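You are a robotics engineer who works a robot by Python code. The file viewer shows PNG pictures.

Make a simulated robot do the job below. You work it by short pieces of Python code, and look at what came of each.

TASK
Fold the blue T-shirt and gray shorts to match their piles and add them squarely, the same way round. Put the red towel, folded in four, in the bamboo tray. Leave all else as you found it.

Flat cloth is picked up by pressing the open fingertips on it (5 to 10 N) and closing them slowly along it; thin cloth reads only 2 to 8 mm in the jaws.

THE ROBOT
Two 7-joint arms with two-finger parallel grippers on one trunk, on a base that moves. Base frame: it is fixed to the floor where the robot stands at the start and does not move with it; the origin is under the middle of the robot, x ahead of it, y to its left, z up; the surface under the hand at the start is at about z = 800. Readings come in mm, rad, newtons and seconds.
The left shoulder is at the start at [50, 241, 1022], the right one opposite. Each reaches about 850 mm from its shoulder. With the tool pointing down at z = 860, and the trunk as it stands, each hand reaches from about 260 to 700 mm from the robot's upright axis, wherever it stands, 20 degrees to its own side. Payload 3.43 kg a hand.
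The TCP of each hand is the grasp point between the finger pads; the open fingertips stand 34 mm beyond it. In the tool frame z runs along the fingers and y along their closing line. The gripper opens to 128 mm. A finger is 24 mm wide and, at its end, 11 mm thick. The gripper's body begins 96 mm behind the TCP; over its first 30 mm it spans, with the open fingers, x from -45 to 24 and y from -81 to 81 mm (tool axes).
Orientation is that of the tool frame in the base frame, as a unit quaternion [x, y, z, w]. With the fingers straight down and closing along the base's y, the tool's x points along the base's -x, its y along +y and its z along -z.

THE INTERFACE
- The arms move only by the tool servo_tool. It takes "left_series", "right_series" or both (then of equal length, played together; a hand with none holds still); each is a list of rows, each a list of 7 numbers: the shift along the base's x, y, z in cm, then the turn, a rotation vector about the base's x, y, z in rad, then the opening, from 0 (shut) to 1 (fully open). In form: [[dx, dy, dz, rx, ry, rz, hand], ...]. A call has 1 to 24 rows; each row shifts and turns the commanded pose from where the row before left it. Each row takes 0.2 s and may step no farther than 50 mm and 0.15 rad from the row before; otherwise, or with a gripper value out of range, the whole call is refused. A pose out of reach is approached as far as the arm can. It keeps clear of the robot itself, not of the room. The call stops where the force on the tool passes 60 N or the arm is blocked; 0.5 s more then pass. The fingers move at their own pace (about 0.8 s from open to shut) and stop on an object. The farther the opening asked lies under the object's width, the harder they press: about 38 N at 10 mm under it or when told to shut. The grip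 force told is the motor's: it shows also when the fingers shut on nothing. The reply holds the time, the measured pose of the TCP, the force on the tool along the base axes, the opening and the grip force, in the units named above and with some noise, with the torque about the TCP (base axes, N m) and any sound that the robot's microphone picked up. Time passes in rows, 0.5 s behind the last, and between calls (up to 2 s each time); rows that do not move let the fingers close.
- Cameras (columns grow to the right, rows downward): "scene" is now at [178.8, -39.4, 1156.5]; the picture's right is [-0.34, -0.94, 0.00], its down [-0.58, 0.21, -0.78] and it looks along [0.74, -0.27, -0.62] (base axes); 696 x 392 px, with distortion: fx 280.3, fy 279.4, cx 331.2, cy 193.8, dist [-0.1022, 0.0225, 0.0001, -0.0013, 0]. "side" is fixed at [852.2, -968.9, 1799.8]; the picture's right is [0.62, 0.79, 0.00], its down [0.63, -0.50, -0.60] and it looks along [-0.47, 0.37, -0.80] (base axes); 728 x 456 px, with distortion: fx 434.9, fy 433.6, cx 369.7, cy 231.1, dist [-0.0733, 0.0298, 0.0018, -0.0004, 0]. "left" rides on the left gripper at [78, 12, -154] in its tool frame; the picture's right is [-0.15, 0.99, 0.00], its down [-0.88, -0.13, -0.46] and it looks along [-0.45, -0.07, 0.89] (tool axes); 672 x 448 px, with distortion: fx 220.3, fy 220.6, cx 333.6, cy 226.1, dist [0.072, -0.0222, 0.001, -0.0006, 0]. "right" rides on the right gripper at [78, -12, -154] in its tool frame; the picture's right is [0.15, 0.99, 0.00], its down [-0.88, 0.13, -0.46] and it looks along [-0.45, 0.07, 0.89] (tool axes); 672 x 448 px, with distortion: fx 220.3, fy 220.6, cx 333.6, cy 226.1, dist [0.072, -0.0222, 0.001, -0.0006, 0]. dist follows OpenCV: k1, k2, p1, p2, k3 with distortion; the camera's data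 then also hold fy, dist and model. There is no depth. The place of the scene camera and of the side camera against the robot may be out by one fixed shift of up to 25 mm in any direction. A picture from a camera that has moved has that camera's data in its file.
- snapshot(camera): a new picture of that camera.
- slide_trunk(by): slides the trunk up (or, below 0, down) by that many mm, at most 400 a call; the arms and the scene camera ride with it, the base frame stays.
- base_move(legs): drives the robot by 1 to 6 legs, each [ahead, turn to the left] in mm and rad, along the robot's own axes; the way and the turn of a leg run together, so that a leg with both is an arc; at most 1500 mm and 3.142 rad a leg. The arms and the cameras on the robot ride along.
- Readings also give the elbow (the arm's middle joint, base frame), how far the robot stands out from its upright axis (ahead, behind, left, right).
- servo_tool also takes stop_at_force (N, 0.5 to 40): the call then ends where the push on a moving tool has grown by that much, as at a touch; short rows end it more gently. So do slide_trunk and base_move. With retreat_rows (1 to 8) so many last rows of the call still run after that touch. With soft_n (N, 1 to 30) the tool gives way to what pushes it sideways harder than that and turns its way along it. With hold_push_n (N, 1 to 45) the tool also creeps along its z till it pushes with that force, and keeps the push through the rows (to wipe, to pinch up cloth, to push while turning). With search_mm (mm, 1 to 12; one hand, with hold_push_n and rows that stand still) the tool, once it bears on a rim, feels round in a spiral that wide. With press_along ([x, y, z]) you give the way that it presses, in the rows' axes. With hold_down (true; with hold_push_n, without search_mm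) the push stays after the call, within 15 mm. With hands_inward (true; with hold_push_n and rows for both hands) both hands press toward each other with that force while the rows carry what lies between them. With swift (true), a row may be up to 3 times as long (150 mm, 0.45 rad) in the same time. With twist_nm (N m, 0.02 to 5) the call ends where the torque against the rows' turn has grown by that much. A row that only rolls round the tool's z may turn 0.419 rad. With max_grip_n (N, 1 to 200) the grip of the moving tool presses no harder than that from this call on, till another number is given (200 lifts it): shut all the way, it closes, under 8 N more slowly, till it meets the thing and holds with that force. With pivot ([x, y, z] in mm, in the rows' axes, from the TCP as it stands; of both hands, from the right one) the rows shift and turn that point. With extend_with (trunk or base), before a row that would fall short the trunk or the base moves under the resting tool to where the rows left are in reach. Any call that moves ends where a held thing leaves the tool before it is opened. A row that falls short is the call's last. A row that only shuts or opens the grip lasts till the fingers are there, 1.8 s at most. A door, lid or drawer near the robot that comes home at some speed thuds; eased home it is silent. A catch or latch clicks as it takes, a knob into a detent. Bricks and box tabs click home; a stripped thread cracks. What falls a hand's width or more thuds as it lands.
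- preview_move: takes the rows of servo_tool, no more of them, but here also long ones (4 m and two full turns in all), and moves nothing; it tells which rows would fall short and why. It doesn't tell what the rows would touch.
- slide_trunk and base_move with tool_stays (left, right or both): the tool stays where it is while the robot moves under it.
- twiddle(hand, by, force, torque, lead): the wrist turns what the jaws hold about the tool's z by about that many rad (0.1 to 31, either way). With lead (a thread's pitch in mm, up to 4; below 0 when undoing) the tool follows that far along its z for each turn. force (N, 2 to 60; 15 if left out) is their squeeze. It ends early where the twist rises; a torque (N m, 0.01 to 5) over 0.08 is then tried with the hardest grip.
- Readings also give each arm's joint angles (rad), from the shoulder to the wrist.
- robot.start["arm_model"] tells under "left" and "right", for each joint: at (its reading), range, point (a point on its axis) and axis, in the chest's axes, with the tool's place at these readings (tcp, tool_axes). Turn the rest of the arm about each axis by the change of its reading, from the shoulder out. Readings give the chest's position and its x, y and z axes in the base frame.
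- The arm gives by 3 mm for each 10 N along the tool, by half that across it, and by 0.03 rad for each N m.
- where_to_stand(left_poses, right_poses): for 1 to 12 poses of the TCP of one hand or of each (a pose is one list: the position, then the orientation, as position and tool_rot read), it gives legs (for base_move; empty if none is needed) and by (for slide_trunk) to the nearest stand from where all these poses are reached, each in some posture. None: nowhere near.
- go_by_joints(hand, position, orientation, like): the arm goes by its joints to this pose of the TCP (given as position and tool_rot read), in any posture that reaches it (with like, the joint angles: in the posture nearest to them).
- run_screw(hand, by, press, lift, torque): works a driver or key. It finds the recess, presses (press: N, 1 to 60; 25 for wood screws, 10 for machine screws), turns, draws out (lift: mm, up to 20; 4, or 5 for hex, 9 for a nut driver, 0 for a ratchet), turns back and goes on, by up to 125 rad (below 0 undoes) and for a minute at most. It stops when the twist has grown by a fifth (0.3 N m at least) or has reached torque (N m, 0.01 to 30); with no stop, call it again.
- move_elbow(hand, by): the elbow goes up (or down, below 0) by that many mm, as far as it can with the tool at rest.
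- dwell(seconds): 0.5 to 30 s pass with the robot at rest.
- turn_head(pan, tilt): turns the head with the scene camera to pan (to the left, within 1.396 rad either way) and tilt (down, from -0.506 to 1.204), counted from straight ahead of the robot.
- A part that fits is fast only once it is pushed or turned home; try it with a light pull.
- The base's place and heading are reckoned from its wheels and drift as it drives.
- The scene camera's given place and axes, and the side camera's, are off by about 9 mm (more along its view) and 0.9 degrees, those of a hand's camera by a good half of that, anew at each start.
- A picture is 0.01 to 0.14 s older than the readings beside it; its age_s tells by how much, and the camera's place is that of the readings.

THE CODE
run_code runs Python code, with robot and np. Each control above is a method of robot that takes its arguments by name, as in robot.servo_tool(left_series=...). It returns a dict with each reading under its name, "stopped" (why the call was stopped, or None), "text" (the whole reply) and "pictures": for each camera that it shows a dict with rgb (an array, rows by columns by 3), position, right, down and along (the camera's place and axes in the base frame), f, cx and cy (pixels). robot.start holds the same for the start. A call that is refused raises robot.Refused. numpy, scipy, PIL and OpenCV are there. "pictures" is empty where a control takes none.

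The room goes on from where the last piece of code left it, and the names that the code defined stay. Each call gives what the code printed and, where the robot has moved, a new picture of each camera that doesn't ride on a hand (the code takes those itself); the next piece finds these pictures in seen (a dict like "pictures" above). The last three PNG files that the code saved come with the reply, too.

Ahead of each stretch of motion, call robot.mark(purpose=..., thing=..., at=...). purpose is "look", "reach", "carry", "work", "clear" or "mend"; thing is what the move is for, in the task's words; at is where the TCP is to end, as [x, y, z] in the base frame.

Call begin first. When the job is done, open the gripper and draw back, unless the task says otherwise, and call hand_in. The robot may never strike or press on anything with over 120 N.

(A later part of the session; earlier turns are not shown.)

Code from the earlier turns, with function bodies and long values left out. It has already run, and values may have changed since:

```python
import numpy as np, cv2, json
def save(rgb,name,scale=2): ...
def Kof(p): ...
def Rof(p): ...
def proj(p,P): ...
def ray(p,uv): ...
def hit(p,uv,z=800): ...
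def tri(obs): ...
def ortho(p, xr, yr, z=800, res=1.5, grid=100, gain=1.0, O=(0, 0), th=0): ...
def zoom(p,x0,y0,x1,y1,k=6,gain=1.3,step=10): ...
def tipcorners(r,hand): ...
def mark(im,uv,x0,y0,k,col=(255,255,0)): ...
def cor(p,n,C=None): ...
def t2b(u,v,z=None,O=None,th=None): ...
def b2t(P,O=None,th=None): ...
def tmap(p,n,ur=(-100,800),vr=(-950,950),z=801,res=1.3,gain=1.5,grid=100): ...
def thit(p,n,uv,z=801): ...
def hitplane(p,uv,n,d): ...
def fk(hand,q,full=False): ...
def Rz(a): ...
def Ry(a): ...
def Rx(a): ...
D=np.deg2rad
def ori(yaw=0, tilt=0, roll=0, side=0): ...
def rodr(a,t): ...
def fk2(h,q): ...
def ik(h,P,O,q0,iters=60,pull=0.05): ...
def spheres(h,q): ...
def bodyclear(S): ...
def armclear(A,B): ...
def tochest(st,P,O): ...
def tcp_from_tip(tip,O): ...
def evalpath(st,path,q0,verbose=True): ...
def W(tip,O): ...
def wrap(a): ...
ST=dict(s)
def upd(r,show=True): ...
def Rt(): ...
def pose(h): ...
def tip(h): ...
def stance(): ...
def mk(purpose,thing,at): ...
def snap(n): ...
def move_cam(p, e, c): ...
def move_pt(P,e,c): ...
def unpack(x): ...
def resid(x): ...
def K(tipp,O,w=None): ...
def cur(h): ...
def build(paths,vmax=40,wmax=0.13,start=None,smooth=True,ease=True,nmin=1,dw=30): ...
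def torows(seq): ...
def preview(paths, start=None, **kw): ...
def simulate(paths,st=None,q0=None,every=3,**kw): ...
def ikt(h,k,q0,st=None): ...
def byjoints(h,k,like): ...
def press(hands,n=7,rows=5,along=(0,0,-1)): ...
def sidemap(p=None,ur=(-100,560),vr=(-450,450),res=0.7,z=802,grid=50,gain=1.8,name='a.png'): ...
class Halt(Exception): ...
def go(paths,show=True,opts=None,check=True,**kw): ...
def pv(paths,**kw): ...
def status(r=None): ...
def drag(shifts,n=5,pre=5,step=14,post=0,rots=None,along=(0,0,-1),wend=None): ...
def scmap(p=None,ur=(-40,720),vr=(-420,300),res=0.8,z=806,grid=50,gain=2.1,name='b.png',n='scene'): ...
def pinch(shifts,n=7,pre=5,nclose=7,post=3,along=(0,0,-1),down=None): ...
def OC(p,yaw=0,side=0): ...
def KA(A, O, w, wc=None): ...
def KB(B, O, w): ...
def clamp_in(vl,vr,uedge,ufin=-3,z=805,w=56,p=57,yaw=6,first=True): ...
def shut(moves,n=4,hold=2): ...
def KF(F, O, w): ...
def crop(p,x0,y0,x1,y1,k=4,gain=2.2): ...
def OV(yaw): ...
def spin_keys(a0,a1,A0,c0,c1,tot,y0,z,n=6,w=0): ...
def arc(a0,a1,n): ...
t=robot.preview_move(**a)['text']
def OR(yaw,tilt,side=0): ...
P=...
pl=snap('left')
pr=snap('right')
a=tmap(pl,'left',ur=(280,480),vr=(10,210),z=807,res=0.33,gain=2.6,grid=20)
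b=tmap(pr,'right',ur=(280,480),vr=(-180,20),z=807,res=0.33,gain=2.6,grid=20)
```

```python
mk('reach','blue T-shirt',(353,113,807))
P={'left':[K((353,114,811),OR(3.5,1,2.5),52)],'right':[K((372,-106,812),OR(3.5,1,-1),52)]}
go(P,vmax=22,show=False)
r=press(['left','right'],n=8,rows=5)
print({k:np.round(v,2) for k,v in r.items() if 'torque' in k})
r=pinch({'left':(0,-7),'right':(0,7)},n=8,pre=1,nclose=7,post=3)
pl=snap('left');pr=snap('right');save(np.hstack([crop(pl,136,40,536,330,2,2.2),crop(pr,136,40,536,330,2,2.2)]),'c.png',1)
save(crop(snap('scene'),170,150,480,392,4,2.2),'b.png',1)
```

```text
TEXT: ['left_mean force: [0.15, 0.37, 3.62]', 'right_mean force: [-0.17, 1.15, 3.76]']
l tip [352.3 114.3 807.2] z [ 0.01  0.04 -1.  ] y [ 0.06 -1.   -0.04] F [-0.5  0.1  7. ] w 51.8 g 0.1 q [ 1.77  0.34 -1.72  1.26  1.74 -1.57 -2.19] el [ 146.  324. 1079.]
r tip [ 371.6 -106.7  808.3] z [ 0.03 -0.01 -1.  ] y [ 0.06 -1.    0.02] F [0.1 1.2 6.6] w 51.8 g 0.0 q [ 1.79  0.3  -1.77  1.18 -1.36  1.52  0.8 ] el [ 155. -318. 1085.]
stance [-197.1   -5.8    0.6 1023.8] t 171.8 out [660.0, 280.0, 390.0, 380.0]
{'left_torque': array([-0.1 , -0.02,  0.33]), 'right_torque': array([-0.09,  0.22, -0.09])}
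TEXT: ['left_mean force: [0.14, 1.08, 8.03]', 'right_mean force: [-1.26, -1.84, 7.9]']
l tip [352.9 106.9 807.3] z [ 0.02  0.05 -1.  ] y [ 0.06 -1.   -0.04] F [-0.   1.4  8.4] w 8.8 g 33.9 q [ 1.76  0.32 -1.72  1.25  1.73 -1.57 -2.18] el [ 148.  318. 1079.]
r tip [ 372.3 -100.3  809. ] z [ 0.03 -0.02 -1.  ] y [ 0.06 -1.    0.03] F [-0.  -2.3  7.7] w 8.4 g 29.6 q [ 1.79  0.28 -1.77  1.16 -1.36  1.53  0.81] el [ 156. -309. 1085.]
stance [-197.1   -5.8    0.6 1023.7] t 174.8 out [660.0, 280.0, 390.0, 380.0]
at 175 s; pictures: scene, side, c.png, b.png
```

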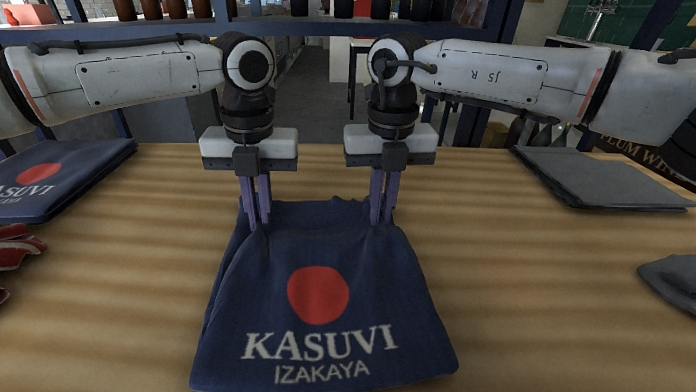

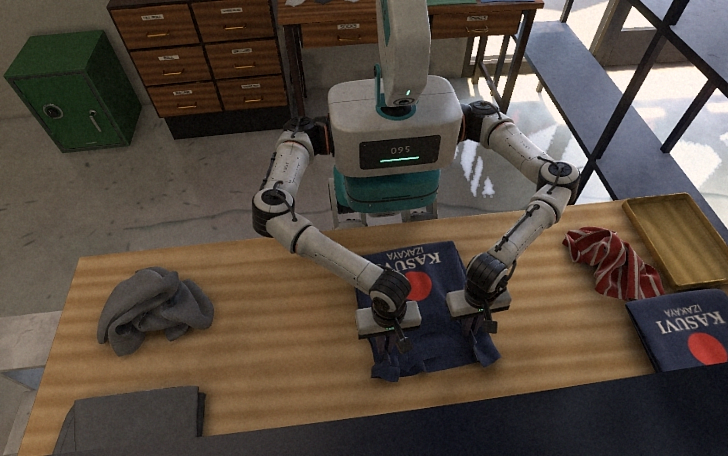

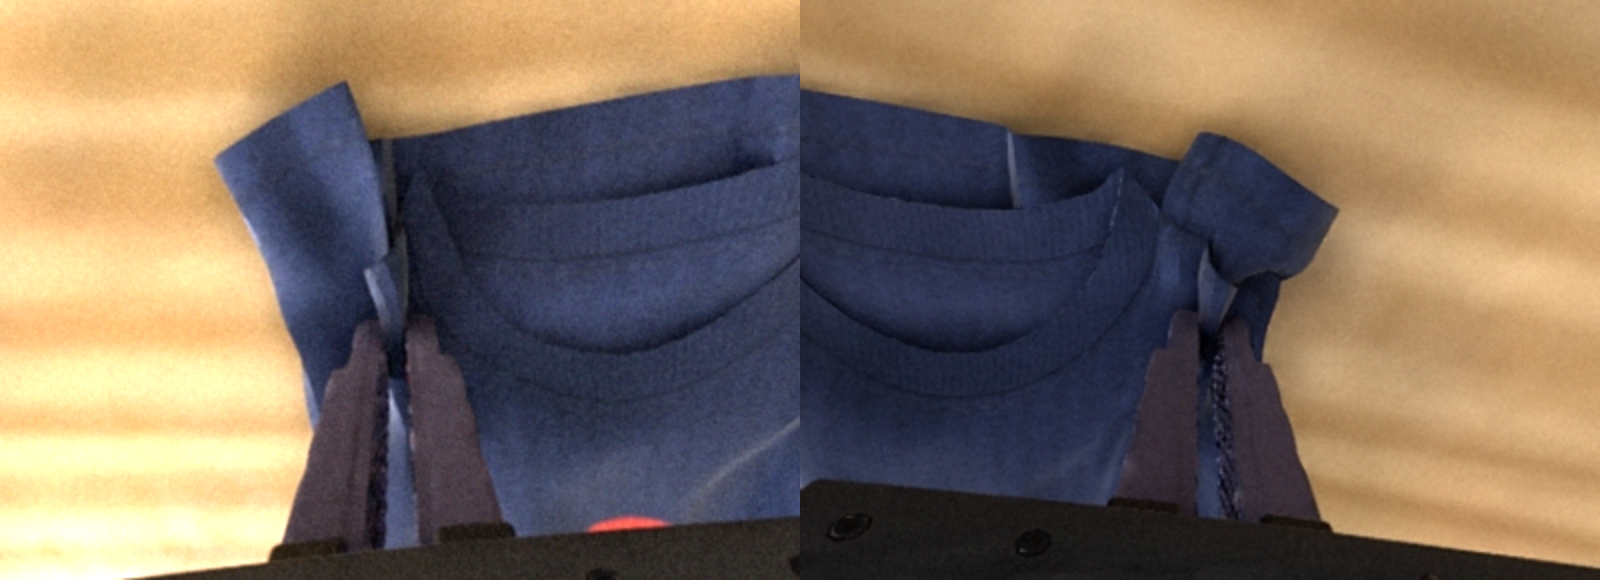

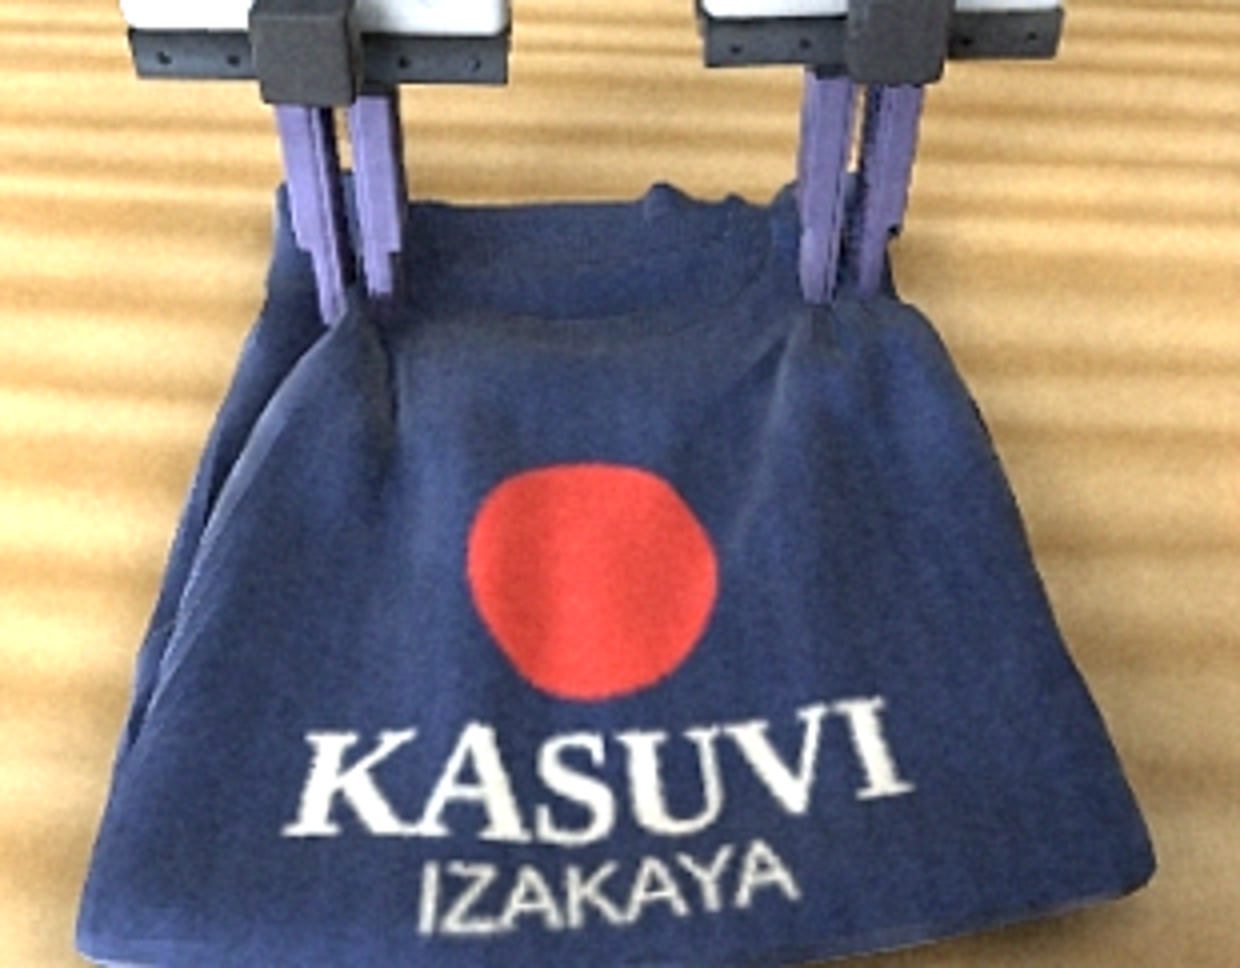

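```python
mk('carry','blue T-shirt',(345,108,865))
P={'left':[K((345,108,865),OR(3,18,1),0)],'right':[K((360,-101,866),OR(3,18,0),0)]}
go(P,vmax=18)
pl=snap('left');pr=snap('right');save(np.hstack([crop(pl,136,40,536,330,2,2.2),crop(pr,136,40,536,330,2,2.2)]),'c.png',1)
save(crop(snap('scene'),170,150,480,392,3,2.2),'b.png',1)
save(crop(snap('side'),330,260,530,410,5,2.6),'a.png',1)
```

```text
rows 5
l tip [345.2 108.  860.2] z [ 0.3   0.03 -0.95] y [ 0.06 -1.   -0.02] F [ 0.7 -1.7 -2.1] w 8.4 g 33.7 q [ 1.89  0.48 -1.69  1.65  1.56 -1.48 -1.93] el [ 123.  364. 1110.]
r tip [359.2 -99.6 861.8] z [ 0.3   0.03 -0.95] y [ 0.06 -1.   -0.01] F [-0.   0.7 -0.6] w 7.7 g 28.0 q [ 1.93  0.48 -1.75  1.61 -1.52  1.39  1.08] el [ 128. -368. 1120.]
stance [-197.1   -5.8    0.6 1023.7] t 176.2 out [580.0, 280.0, 430.0, 430.0]
at 176 s; pictures: scene, side, c.png, b.png, a.png
```

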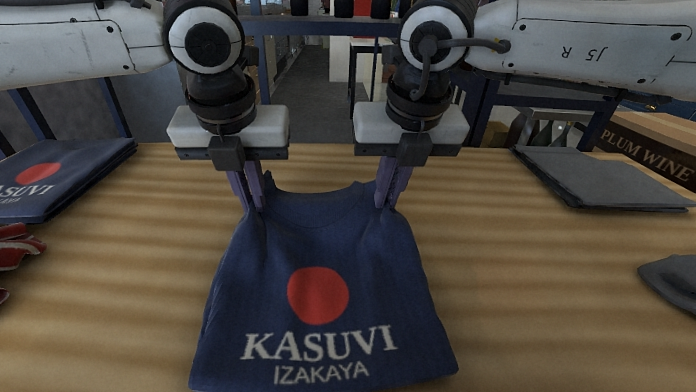

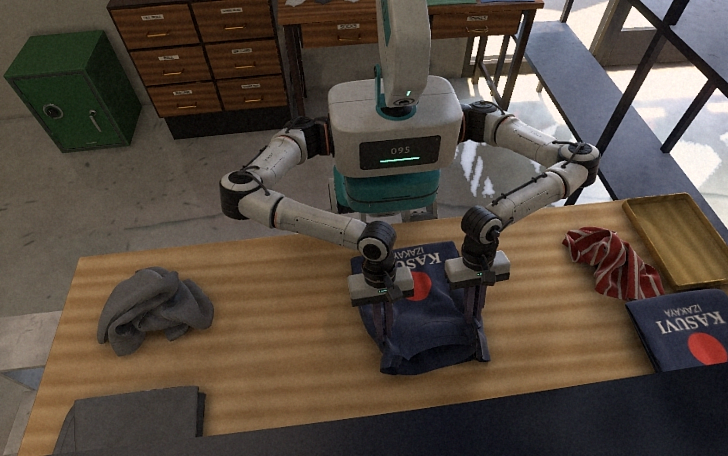

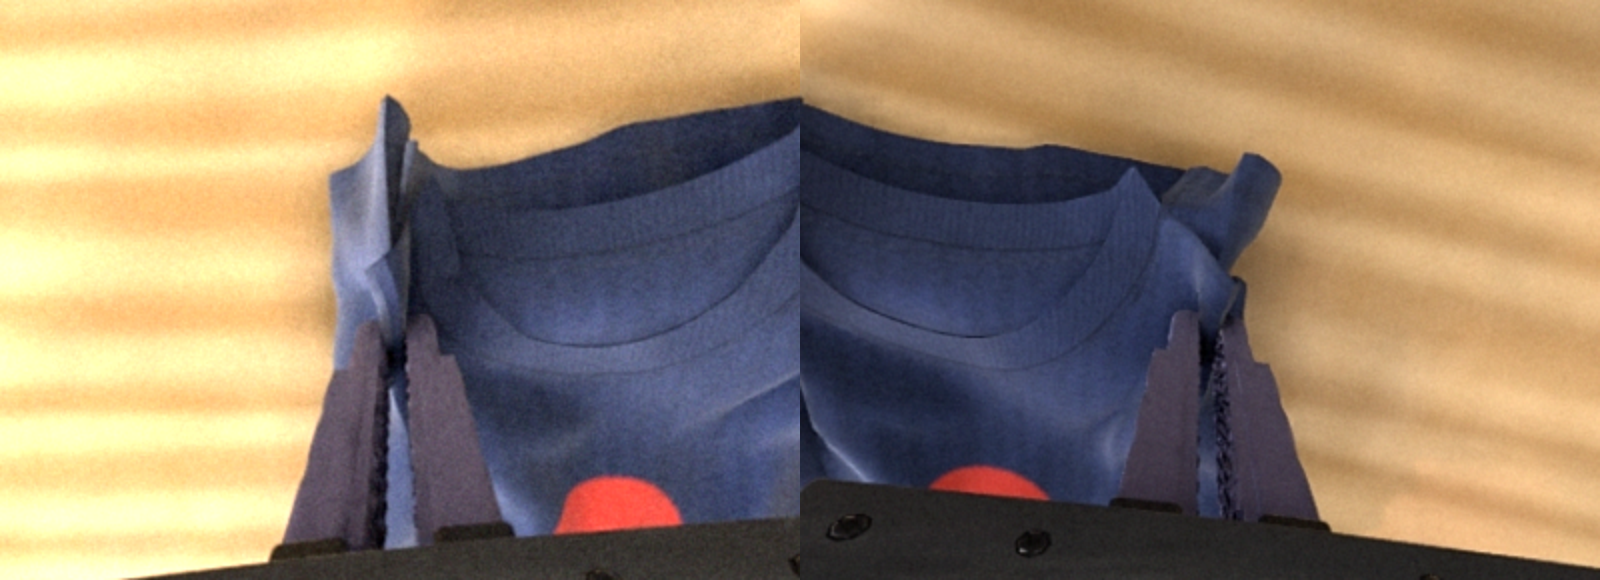

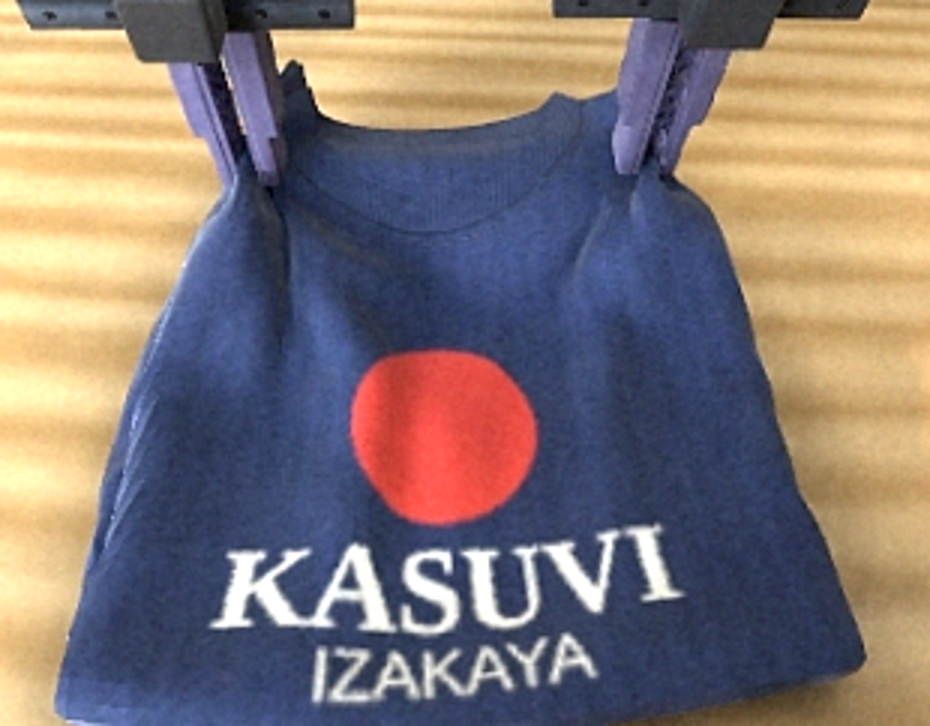

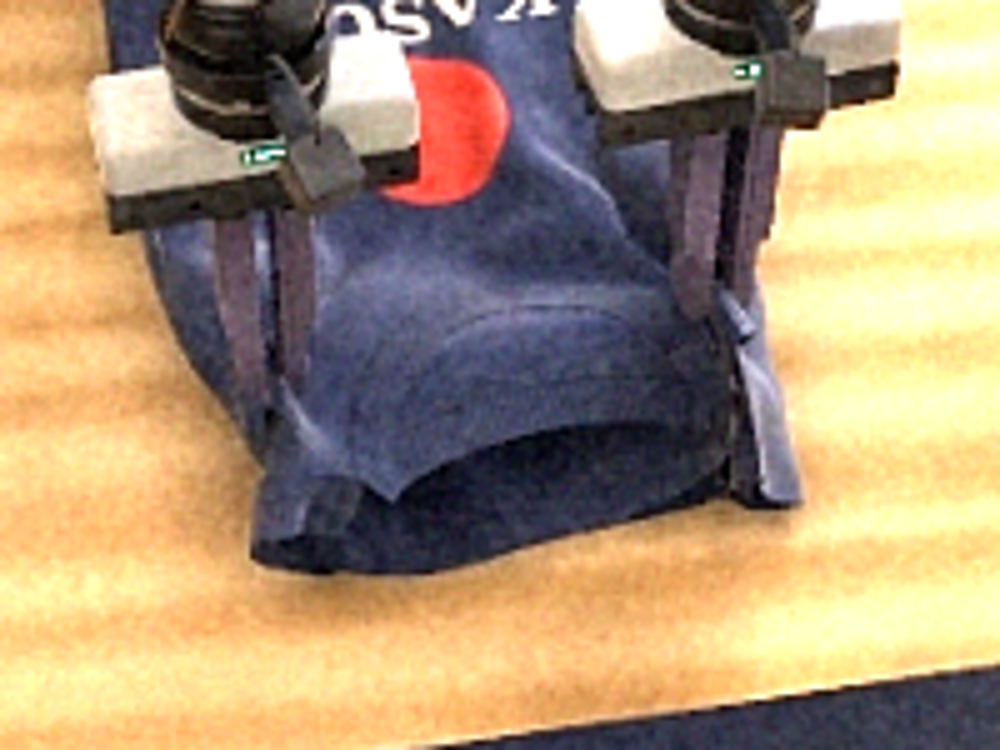

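```python
mk('carry','blue T-shirt',(250,103,1165))
P={'left':[K((305,104,985),OR(1,40),0),K((255,101,1100),OR(0.6,56),0),K((250,102,1165),OR(0.6,60),0)],
   'right':[K((312,-106,985),OR(1,40),0),K((257,-110,1100),OR(0.6,56),0),K((252,-110,1165),OR(0.6,60),0)]}
simulate(P,every=4,vmax=28)
go(P,vmax=28)
pl=snap('left');pr=snap('right');save(np.hstack([crop(pl,0,0,672,448,1,2.0),crop(pr,0,0,672,448,1,2.0)]),'c.png',1)
save(crop(snap('side'),300,130,560,380,4,2.4),'a.png',1)
```

```text
0 l e=0/0.00 q=[ 1.9  0.5 -1.7  1.6  1.6 -1.5 -1.9] el=[ 121.  363. 1109.] body=149 | r e=0/0.00 q=[ 1.9  0.5 -1.7  1.6 -1.5  1.4  1.1] el=[ 126. -367. 1119.] body=148 arms=37
4 l e=0/0.00 q=[ 2.1  0.6 -1.6  1.9  1.5 -1.5 -1.8] el=[  89.  389. 1151.] body=140 | r e=0/0.00 q=[ 2.1  0.6 -1.7  1.9 -1.7  1.4  1.3] el=[  90. -396. 1161.] body=148 arms=40
8 l e=0/0.00 q=[ 2.3  0.6 -1.5  2.1  1.4 -1.6 -1.6] el=[  51.  398. 1198.] body=47 | r e=0/0.00 q=[ 2.3  0.6 -1.6  2.1 -1.7  1.5  1.5] el=[  49. -410. 1203.] body=52 arms=41
12 l e=0/0.00 q=[ 2.5  0.6 -1.4  2.1  1.5 -1.7 -1.7] el=[  14.  395. 1234.] body=16 | r e=0/0.00 q=[ 2.5  0.6 -1.5  2.1 -1.6  1.6  1.5] el=[  14. -408. 1236.] body=20 arms=42
13 l e=0/0.00 q=[ 2.5  0.6 -1.4  2.1  1.5 -1.7 -1.7] el=[  11.  394. 1238.] body=19 | r e=0/0.00 q=[ 2.5  0.6 -1.5  2.1 -1.6  1.6  1.4] el=[  12. -407. 1239.] body=22 arms=42
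rows 13
l tip [ 249.9  101.5 1165. ] z [ 0.87  0.   -0.49] y [ 0.01 -1.    0.  ] F [-0.3 -3.2 -2.4] w 8.4 g 33.3 q [ 2.47  0.59 -1.41  2.07  1.49 -1.69 -1.68] el [  16.  395. 1235.]
r tip [ 251.9 -109.7 1165.1] z [ 0.87  0.   -0.5 ] y [ 0. -1. -0.] F [-0.5  0.1 -1.5] w 7.7 g 27.7 q [ 2.53  0.61 -1.48  2.07 -1.62  1.65  1.46] el [  12. -406. 1242.]
stance [-197.1   -5.8    0.6 1023.6] t 179.5 out [450.0, 280.0, 460.0, 460.0]
at 180 s; pictures: scene, side, c.png, a.png
```

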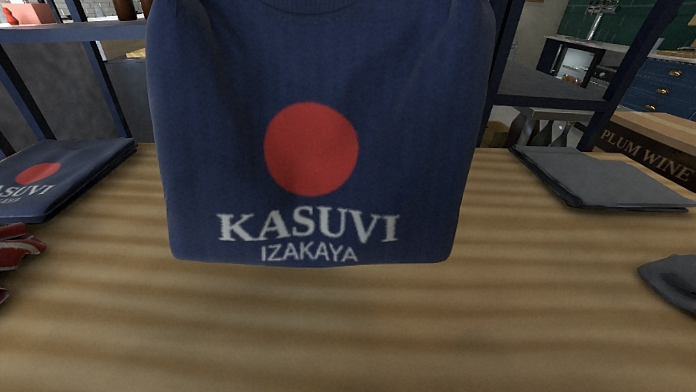

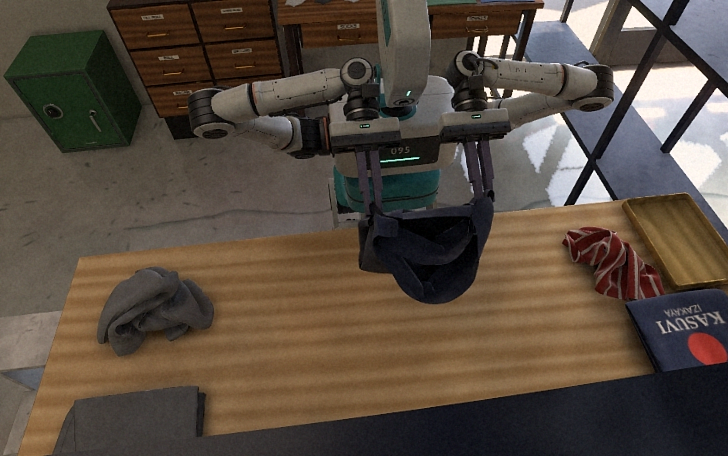

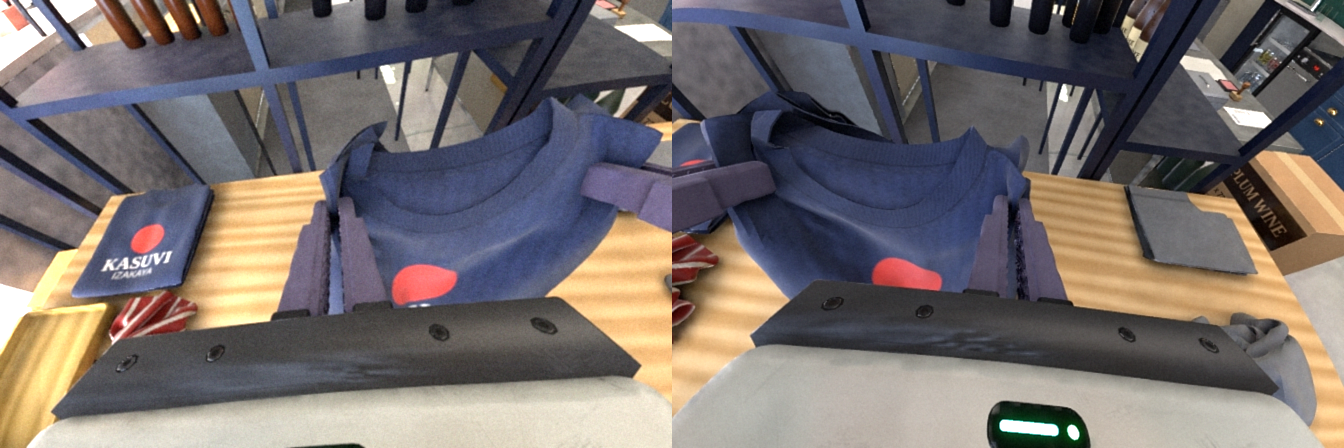

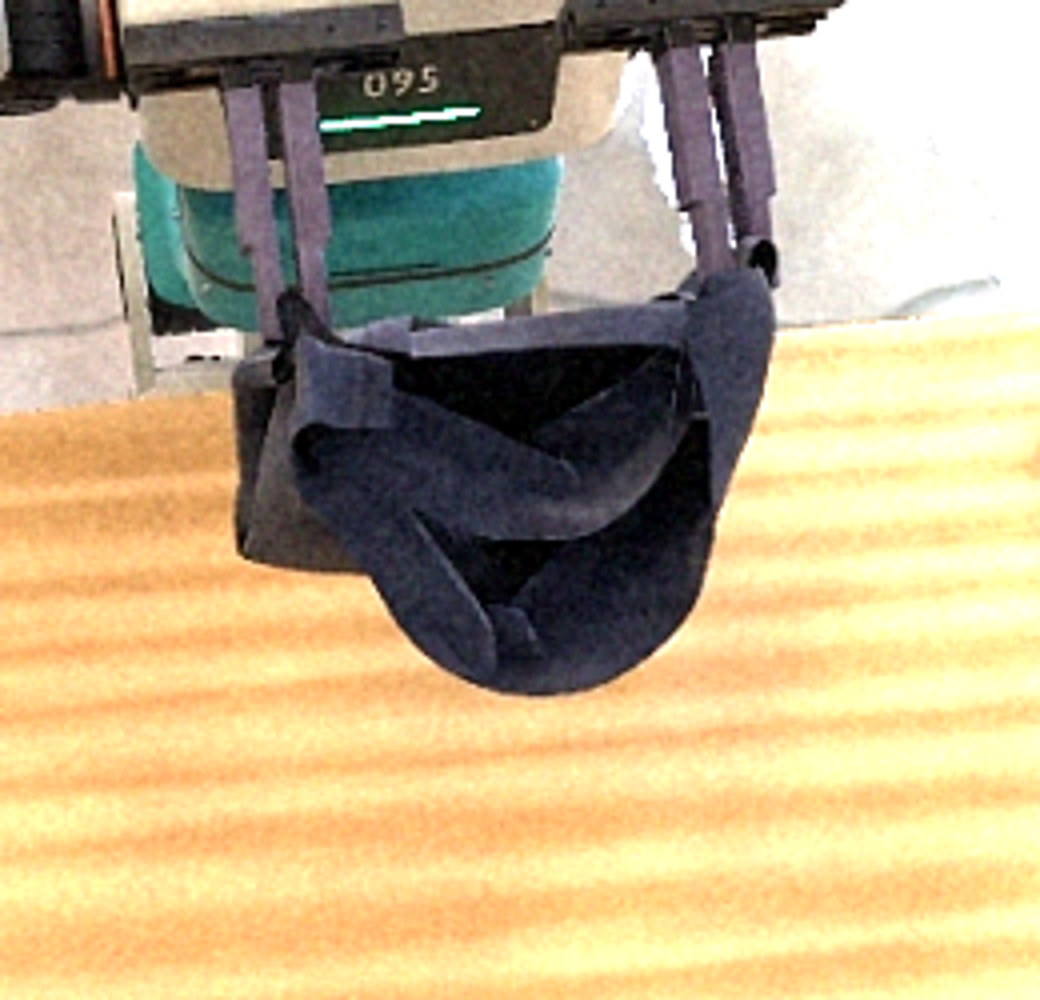

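```python
def drive_sim(legs,st=None,n=8):
    u,v,h=(st or stance())[:3];h=D(h);out=[(u,v,h)]
    for a,t in legs:
        for i in range(n):
            h2=h+t/n/2;c=(np.sinc(t/n/2/np.pi));u+=a/n*np.cos(h2)*c;v+=a/n*np.sin(h2)*c;h+=t/n;out.append((u,v,h))
    return np.array(out)
def rel(st,k):  # key in robot frame (ahead,left,z) -> table frame
    R=Rz(D(st[2]));p=R@np.r_[k[0][:2],0]+[st[0],st[1],k[0][2]];return K(p,R@k[1],k[2])
for st in [(-175,430,14,1023.6),(-175,400,18,1023.6)]:
    print(st)
    c={'left':rel(st,K((520,107,1165),OR(0,66),0)),'right':rel(st,K((520,-104,1165),OR(0,66),0))}
    q0={h:ikt(h,c[h],np.array(ST[h+'_joint angles']),st) for h in c}
    q0={h:(q[0] if isinstance(q,tuple) else q) for h,q in q0.items()}
    P={h:[K((345,v,1140),OR(4,64),0),K((345,v,1100),OR(4,62),0),K((480,v,985),OR(4,60),0),K((590,v,890),OR(4,58),0),K((612,v,842),OR(4,56),0)] for h,v in(('left',755),('right',545))}
    simulate(P,st=st,start=c,q0=q0,every=3)
pc=snap('scene');ps=snap('side')
save(crop(ps,500,0,728,330,3,1.6),'a.png',1)
```

```text
(-175, 430, 14, 1023.6)
0 l e=0/0.00 q=[ 2.4  0.6 -1.5  2.   1.2 -1.6 -1.7] el=[ -40.  875. 1213.] body=58 | r e=0/0.00 q=[ 2.4  0.6 -1.5  2.  -1.9  1.5  1.4] el=[ 147.  101. 1220.] body=57 arms=41
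3 l e=0/0.00 q=[ 2.2  0.9 -1.5  1.9  1.2 -1.3 -2.1] el=[ -72.  934. 1156.] body=163 | r e=0/0.00 q=[ 2.4  0.2 -1.6  1.8 -1.9  1.6  1.6] el=[ 145.  206. 1250.] body=43 arms=40
6 l e=0/0.00 q=[ 2.   0.9 -1.6  2.   1.1 -1.2 -2.1] el=[ -65.  949. 1111.] body=196 | r e=0/0.00 q=[ 2.3  0.2 -1.8  1.8 -1.9  1.6  1.8] el=[ 168.  232. 1224.] body=74 arms=40
9 l e=0/0.00 q=[ 1.8  0.7 -1.6  1.7  1.  -1.  -2.1] el=[  -1.  918. 1088.] body=178 | r e=0/0.00 q=[ 2.1  0.2 -1.9  1.6 -2.1  1.4  1.7] el=[ 201.  234. 1176.] body=105 arms=40
12 l e=0/0.00 q=[ 1.7  0.5 -1.6  1.2  1.  -0.8 -2.3] el=[  59.  866. 1056.] body=153 | r e=0/0.00 q=[ 1.9  0.2 -1.9  1.3 -2.2  1.1  1.6] el=[ 225.  252. 1116.] body=108 arms=40
15 l e=0/0.00 q=[ 1.6  0.3 -1.7  0.8  1.1 -0.6 -2.5] el=[  97.  807. 1016.] body=127 | r e=0/0.00 q=[ 1.7  0.1 -2.   1.  -2.3  1.   1.4] el=[ 233.  280. 1055.] body=103 arms=40
(-175, 400, 18, 1023.6)
0 l e=0/0.00 q=[ 2.4  0.6 -1.5  2.   1.2 -1.6 -1.7] el=[ -72.  853. 1213.] body=58 | r e=0/0.00 q=[ 2.4  0.6 -1.5  2.  -1.9  1.5  1.4] el=[ 170.   95. 1220.] body=57 arms=41
3 l e=0/0.00 q=[ 2.2  0.8 -1.5  1.9  1.2 -1.3 -2.1] el=[ -96.  905. 1156.] body=174 | r e=0/0.00 q=[ 2.4  0.2 -1.6  1.7 -1.9  1.6  1.6] el=[ 160.  199. 1250.] body=49 arms=40
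6 l e=0/0.00 q=[ 2.   0.9 -1.5  1.9  1.1 -1.1 -2.2] el=[ -92.  923. 1109.] body=194 | r e=0/0.00 q=[ 2.3  0.1 -1.8  1.7 -1.9  1.6  1.8] el=[ 176.  234. 1228.] body=77 arms=40
9 l e=0/0.00 q=[ 1.8  0.7 -1.6  1.6  1.  -0.9 -2.2] el=[ -23.  890. 1088.] body=173 | r e=0/0.00 q=[ 2.1  0.2 -1.9  1.6 -2.1  1.4  1.7] el=[ 211.  233. 1180.] body=103 arms=40
12 l e=0/0.00 q=[ 1.7  0.4 -1.6  1.1  1.1 -0.7 -2.4] el=[  44.  832. 1055.] body=144 | r e=0/0.00 q=[ 1.9  0.2 -2.   1.3 -2.2  1.2  1.6] el=[ 236.  248. 1118.] body=109 arms=40
15 l e=0/0.00 q=[ 1.5  0.1 -1.6  0.5  1.3 -0.6 -2.8] el=[  89.  753. 1009.] body=108 | r e=0/0.00 q=[ 1.7  0.1 -2.   1.  -2.2  1.   1.5] el=[ 243.  274. 1056.] body=105 arms=40
at 180 s; pictures: a.png
```

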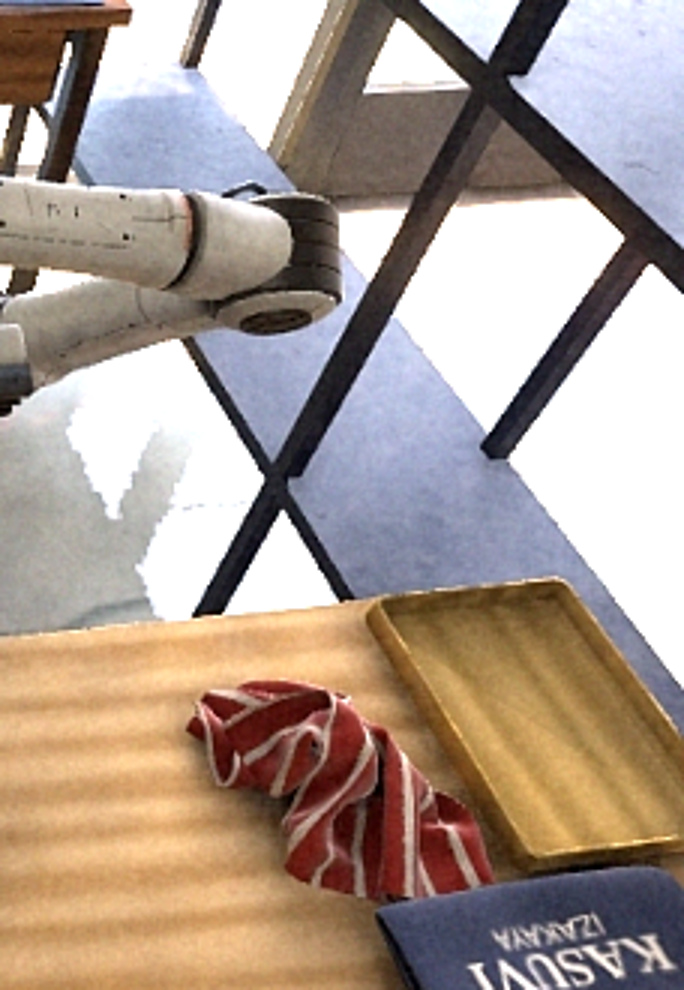

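```python
def swivel(h,q,dz):
    q=np.array(q,float);p0,o0,pts,_=fk2(h,q);z0=pts[3][2]
    for it in range(400):
        p,o,pts,axs=fk2(h,q)
        if (pts[3][2]-z0-dz)*np.sign(dz)>=0: break
        J=np.r_[np.cross(axs,p-pts).T/300,axs.T];n=np.linalg.svd(J)[2][-1]
        s=np.sign((fk2(h,q+1e-3*n)[2][3][2]-pts[3][2])*dz)
        q2,e1,e2=ik(h,p0,o0,q+0.03*s*n,iters=4,pull=0)
        if abs(fk2(h,q2)[2][3][2]-pts[3][2])<0.2: break
        q=q2
    return q
st=(-175,420,15,1023.6)
c={'left':rel(st,K((520,107,1165),OR(0,66),0)),'right':rel(st,K((520,-104,1165),OR(0,66),0))}
q0={h:ikt(h,c[h],np.array(ST[h+'_joint angles']),st)[0] for h in c}
P={h:[K((345,v,1140),OR(4,64),0),K((345,v,1100),OR(4,62),0),K((480,v,985),OR(4,60),0),K((590,v,890),OR(4,58),0),K((612,v,842),OR(4,56),0)] for h,v in(('left',755),('right',545))}
for dz in(60,-170,-250):
    print(dz);simulate({'left':P['left']},st=st,start=c,q0={'left':swivel('left',q0['left'],dz),'right':q0['right']},every=3)
```

```text
60
0 l e=0/0.00 q=[ 2.7  0.6 -1.9  2.   1.4 -1.3 -1.7] el=[-106.  844. 1264.] body=58 | r e=0/0.00 q=[ 2.4  0.6 -1.5  2.  -1.9  1.5  1.4] el=[ 153.   97. 1220.] body=57 arms=41
3 l e=0/0.00 q=[ 2.4  0.8 -1.8  1.9  1.3 -1.2 -2.1] el=[-104.  916. 1187.] body=166 | r e=0/0.00 q=[ 2.4  0.6 -1.5  2.  -1.9  1.5  1.4] el=[ 153.   97. 1220.] body=57 arms=137
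6 l e=0/0.00 q=[ 2.2  0.9 -1.7  2.   1.1 -1.1 -2.1] el=[ -85.  937. 1134.] body=194 | r e=0/0.00 q=[ 2.4  0.6 -1.5  2.  -1.9  1.5  1.4] el=[ 153.   97. 1220.] body=57 arms=181
9 l e=0/0.00 q=[ 1.9  0.7 -1.7  1.7  1.  -0.9 -2.1] el=[ -13.  907. 1108.] body=175 | r e=0/0.00 q=[ 2.4  0.6 -1.5  2.  -1.9  1.5  1.4] el=[ 153.   97. 1220.] body=57 arms=210
12 l e=0/0.00 q=[ 1.7  0.5 -1.7  1.2  1.  -0.7 -2.3] el=[  53.  855. 1069.] body=150 | r e=0/0.00 q=[ 2.4  0.6 -1.5  2.  -1.9  1.5  1.4] el=[ 153.   97. 1220.] body=57 arms=250
15 l e=0/0.00 q=[ 1.6  0.2 -1.7  0.7  1.2 -0.6 -2.5] el=[  94.  793. 1020.] body=123 | r e=0/0.00 q=[ 2.4  0.6 -1.5  2.  -1.9  1.5  1.4] el=[ 153.   97. 1220.] body=57 arms=288
-170
0 l e=0/0.00 q=[ 1.9  0.5 -1.   2.   0.9 -1.9 -1.9] el=[  33.  856. 1129.] body=58 | r e=0/0.00 q=[ 2.4  0.6 -1.5  2.  -1.9  1.5  1.4] el=[ 153.   97. 1220.] body=57 arms=41
3 l e=0/0.00 q=[ 1.9  0.8 -1.1  1.9  1.1 -1.5 -2.2] el=[ -33.  922. 1102.] body=166 | r e=0/0.00 q=[ 2.4  0.6 -1.5  2.  -1.9  1.5  1.4] el=[ 153.   97. 1220.] body=57 arms=137
6 l e=0/0.00 q=[ 1.7  0.9 -1.2  2.   1.  -1.3 -2.2] el=[ -49.  941. 1061.] body=195 | r e=0/0.00 q=[ 2.4  0.6 -1.5  2.  -1.9  1.5  1.4] el=[ 153.   97. 1220.] body=57 arms=181
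9 l e=0/0.00 q=[ 1.6  0.7 -1.3  1.7  0.9 -1.1 -2.3] el=[   2.  910. 1044.] body=178 | r e=0/0.00 q=[ 2.4  0.6 -1.5  2.  -1.9  1.5  1.4] el=[ 153.   97. 1220.] body=57 arms=210
12 l e=0/0.00 q=[ 1.6  0.5 -1.4  1.2  0.9 -0.9 -2.4] el=[  56.  856. 1026.] body=152 | r e=0/0.00 q=[ 2.4  0.6 -1.5  2.  -1.9  1.5  1.4] el=[ 153.   97. 1220.] body=57 arms=250
15 l e=0/0.00 q=[ 1.5  0.2 -1.5  0.7  1.  -0.6 -2.6] el=[  93.  794. 1001.] body=123 | r e=0/0.00 q=[ 2.4  0.6 -1.5  2.  -1.9  1.5  1.4] el=[ 153.   97. 1220.] body=57 arms=288
-250
0 l e=0/0.00 q=[ 1.9  0.5 -1.   2.   0.9 -1.9 -1.9] el=[  33.  856. 1129.] body=58 | r e=0/0.00 q=[ 2.4  0.6 -1.5  2.  -1.9  1.5  1.4] el=[ 153.   97. 1220.] body=57 arms=41
3 l e=0/0.00 q=[ 1.9  0.8 -1.1  1.9  1.1 -1.5 -2.2] el=[ -33.  922. 1102.] body=166 | r e=0/0.00 q=[ 2.4  0.6 -1.5  2.  -1.9  1.5  1.4] el=[ 153.   97. 1220.] body=57 arms=137
6 l e=0/0.00 q=[ 1.7  0.9 -1.2  2.   1.  -1.3 -2.2] el=[ -49.  941. 1061.] body=195 | r e=0/0.00 q=[ 2.4  0.6 -1.5  2.  -1.9  1.5  1.4] el=[ 153.   97. 1220.] body=57 arms=181
9 l e=0/0.00 q=[ 1.6  0.7 -1.3  1.7  0.9 -1.1 -2.3] el=[   2.  910. 1044.] body=178 | r e=0/0.00 q=[ 2.4  0.6 -1.5  2.  -1.9  1.5  1.4] el=[ 153.   97. 1220.] body=57 arms=210
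12 l e=0/0.00 q=[ 1.6  0.5 -1.4  1.2  0.9 -0.9 -2.4] el=[  56.  856. 1026.] body=152 | r e=0/0.00 q=[ 2.4  0.6 -1.5  2.  -1.9  1.5  1.4] el=[ 153.   97. 1220.] body=57 arms=250
15 l e=0/0.00 q=[ 1.5  0.2 -1.5  0.7  1.  -0.6 -2.6] el=[  93.  794. 1001.] body=123 | r e=0/0.00 q=[ 2.4  0.6 -1.5  2.  -1.9  1.5  1.4] el=[ 153.   97. 1220.] body=57 arms=288
at 180 s; pictures: none, as the robot has not moved
```

```python
st=(-178,420,9,1023.6)
c={'left':rel(st,K((447,107,1165),OR(0,60),0)),'right':rel(st,K((447,-104,1165),OR(0,60),0))}
q0={h:np.array(ST[h+'_joint angles']) for h in c}
P={'left':[K((345,755,1150),OR(42,66),0),K((345,755,1100),OR(42,64),0),K((480,755,985),OR(28,60),0),K((590,755,890),OR(12,57),0),K((612,755,842),OR(8,55),0)],
   'right':[K((345,545,1150),OR(30,66),0),K((345,545,1100),OR(30,64),0),K((480,545,985),OR(24,60),0),K((590,545,890),OR(18,57),0),K((612,545,842),OR(16,55),0)]}
simulate(P,st=st,start=c,q0=q0,every=2)
# drive
from scipy.optimize import least_squares
def legs_of(x): return [[-110,D(-62)],[x[0],0],[0,D(x[2])],[x[1],0]]
def res(x):
    e=drive_sim(legs_of(x))[-1];return [e[0]-st[0],e[1]-st[1],(np.degrees(e[2])-st[2])*10]
s=least_squares(res,[-400,200,70]);legs=legs_of(s.x);print(np.round(legs,3));tr=drive_sim(legs)
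for u,v,h in tr[::2]:
    R=Rz(h)[:2,:2];print(np.round([u,v,np.degrees(h)]),'el',(R@[217,398]+[u,v]).round(),'bag',(R@[580,0]+[u,v]).round(),'rear',(R@[-280,0]+[u,v]).round())
```

```text
0 l e=0/0.00 q=[ 2.5  0.6 -1.4  2.1  1.5 -1.7 -1.7] el=[ -30.  849. 1234.] body=20 | r e=0/0.00 q=[ 2.5  0.6 -1.5  2.1 -1.6  1.6  1.5] el=[  86.   58. 1242.] body=19 arms=41
2 l e=0/0.00 q=[ 2.4  0.7 -1.5  2.   1.4 -1.7 -1.7] el=[ -31.  864. 1222.] body=56 | r e=0/0.00 q=[ 2.5  0.5 -1.5  2.  -1.7  1.6  1.4] el=[ 103.   89. 1244.] body=22 arms=36
4 l e=0/0.00 q=[ 2.4  0.7 -1.6  1.9  1.2 -1.7 -1.7] el=[ -25.  869. 1212.] body=106 | r e=0/0.00 q=[ 2.4  0.4 -1.5  1.9 -1.8  1.4  1.4] el=[ 126.  126. 1237.] body=41 arms=37
6 l e=0/0.00 q=[ 2.4  0.6 -1.8  1.8  1.1 -1.8 -1.6] el=[  -3.  846. 1216.] body=137 | r e=0/0.00 q=[ 2.3  0.4 -1.5  1.8 -1.9  1.3  1.3] el=[ 145.  129. 1217.] body=62 arms=22
8 l e=0/0.00 q=[ 2.3  0.6 -1.8  1.9  1.1 -1.8 -1.5] el=[   8.  855. 1197.] body=143 | r e=0/0.00 q=[ 2.2  0.4 -1.6  2.  -2.   1.2  1.4] el=[ 162.  127. 1192.] body=68 arms=25
10 l e=0/0.00 q=[ 2.2  0.6 -1.9  1.8  1.  -1.6 -1.5] el=[  28.  862. 1166.] body=159 | r e=0/0.00 q=[ 2.1  0.4 -1.7  1.8 -2.2  1.2  1.4] el=[ 182.  138. 1163.] body=129 arms=43
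12 l e=0/0.00 q=[ 2.   0.6 -1.8  1.6  0.9 -1.4 -1.6] el=[  54.  855. 1135.] body=158 | r e=0/0.00 q=[ 2.   0.3 -1.7  1.6 -2.2  1.1  1.3] el=[ 197.  154. 1134.] body=128 arms=48
14 l e=0/0.00 q=[ 1.9  0.5 -1.8  1.4  0.8 -1.1 -1.8] el=[  73.  849. 1098.] body=158 | r e=0/0.00 q=[ 1.8  0.2 -1.8  1.4 -2.2  1.   1.3] el=[ 209.  180. 1103.] body=122 arms=51
16 l e=0/0.00 q=[ 1.7  0.5 -1.8  1.1  0.9 -0.8 -2.1] el=[  94.  832. 1060.] body=152 | r e=0/0.00 q=[ 1.7  0.1 -1.8  1.1 -2.2  0.9  1.2] el=[ 215.  219. 1068.] body=109 arms=58
18 l e=0/0.00 q=[ 1.6  0.4 -1.7  0.9  1.  -0.7 -2.3] el=[ 107.  813. 1029.] body=144 | r e=0/0.00 q=[ 1.6  0.  -1.8  0.8 -2.2  0.8  1.1] el=[ 213.  251. 1036.] body=97 arms=61
[[-110.      -1.082]
 [-372.498    0.   ]
 [   0.       1.229]
 [ 291.095    0.   ]]
[-197.   -6.    1.] el [ 16. 394.] bag [383.  -0.] rear [-477.   -8.]
[-224.   -2.  -15.] el [ 88. 326.] bag [ 336. -152.] rear [-495.   70.]
[-250.    8.  -30.] el [139. 241.] bag [ 250. -286.] rear [-491.  150.]
[-271.   25.  -46.] el [166. 146.] bag [ 132. -392.] rear [-466.  226.]
[-287.   47.  -61.] el [166.  47.] bag [ -10. -462.] rear [-421.  293.]
[-332.  129.  -61.] el [121. 129.] bag [ -55. -380.] rear [-466.  375.]
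[-376.  211.  -61.] el [ 77. 211.] bag [ -99. -299.] rear [-510.  457.]
[-421.  293.  -61.] el [ 32. 292.] bag [-144. -217.] rear [-555.  539.]
[-466.  374.  -61.] el [-12. 374.] bag [-188. -135.] rear [-599.  620.]
[-466.  374.  -44.] el [-33. 511.] bag [-47. -27.] rear [-668.  568.]
[-466.  374.  -26.] el [-95. 636.] bag [ 55. 118.] rear [-717.  498.]
[-466.  374.   -9.] el [-191.  735.] bag [108. 288.] rear [-742.  416.]
[-466.  374.    9.] el [-313.  802.] bag [107. 465.] rear [-742.  331.]
[-394.  386.    9.] el [-242.  813.] bag [179. 477.] rear [-670.  342.]
[-322.  397.    9.] el [-170.  824.] bag [251. 488.] rear [-598.  353.]
[-250.  409.    9.] el [-98. 836.] bag [323. 499.] rear [-526.  365.]
[-178.  420.    9.] el [-26. 847.] bag [395. 511.] rear [-455.  376.]
at 180 s; pictures: none, as the robot has not moved
```

```python
mk('carry','blue T-shirt',(250,590,1165))
def legs_of(x): return [[-110,D(-62)],[x[0],0],[-40,D(x[2]-20)],[60,D(20)],[x[1],0]]
s=least_squares(res,[-400,200,70]);legs=[[float(a),float(b)] for a,b in legs_of(s.x)];print(np.round(legs,3))
r=upd(robot.base_move(legs=legs));print(r['stopped'])
pl=snap('left');pr=snap('right');save(np.hstack([crop(pl,0,0,672,448,1,1.6),crop(pr,0,0,672,448,1,1.6)]),'c.png',1)
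a=tmap(pl,'left',ur=(250,750),vr=(400,950),z=828,res=0.8,gain=2.2,grid=50);save(a,'a.png',1)
sidemap(ur=(-50,600),vr=(300,950),res=0.8,z=828,name='b.png')
```

```text
[[-110.      -1.082]
 [-354.332    0.   ]
 [ -40.       0.88 ]
 [  60.       0.349]
 [ 253.498    0.   ]]
TEXT: ['clock: 190.5', 'left_position: [779.4, -57.4, 1181.4]', 'left_tool_rot: [0.848, -0.173, 0.492, 0.099]', 'left_wrist_force: [-0.9, -4.6, -2.5]', 'left_torque: [0.29, -0.04, 0.44]', 'left_gripper_width: 8.0', 'left_finger_force: 31.5', 'left_joint angles: [2.466, 0.588, -1.41, 2.065, 1.491, -1.695, -1.684]', 'left_elbow: [709.0, 291.0, 1235.0]', 'right_position: [697.1, -252.7, 1181.6]', 'right_tool_rot: [0.847, -0.173, 0.492, 0.099]', 'right_wrist_force: [-0.3, 0.3, 0.2]', 'right_torque: [-0.06, 0.23, 0.13]', 'right_gripper_width: 6.3', 'right_finger_force: 21.0', 'right_joint angles: [2.522, 0.616, -1.473, 2.073, -1.623, 1.644, 1.454]', 'right_elbow: [385.0, -441.0, 1240.0]', 'trunk travel left (down, up): [-195.0, 206.0]', 'robot x, y, heading: [353.8, 9.3, -0.399]', 'stands out: [450.0, 280.0, 460.0, 460.0]', 'chest position: [356.4, 9.4, 1023.6]', 'chest axes: [[0.9213, -0.3889, -0.0003], [0.3889, 0.9213, 0.0], [0.0003, -0.0001, 1.0]]', 'head pan, tilt: [0.0, 0.621]']
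l tip [ 253.4  570.  1164.5] z [ 0.86  0.12 -0.5 ] y [ 0.14 -0.99 -0.  ] F [ 1.6 -4.4 -2.5] w 8.0 g 31.5 q [ 2.47  0.59 -1.41  2.06  1.49 -1.7  -1.68] el [ -15.  829. 1235.]
r tip [ 282.8  360.1 1164.7] z [ 0.86  0.12 -0.5 ] y [ 0.14 -0.99 -0.  ] F [-0.4  0.1  0.2] w 6.3 g 21.0 q [ 2.52  0.62 -1.47  2.07 -1.62  1.64  1.45] el [  82.   34. 1240.]
stance [-175.5  405.2    8.  1023.6] t 190.5 out [450.0, 280.0, 460.0, 460.0]
None
at 191 s; pictures: scene, side, c.png, a.png, b.png
```

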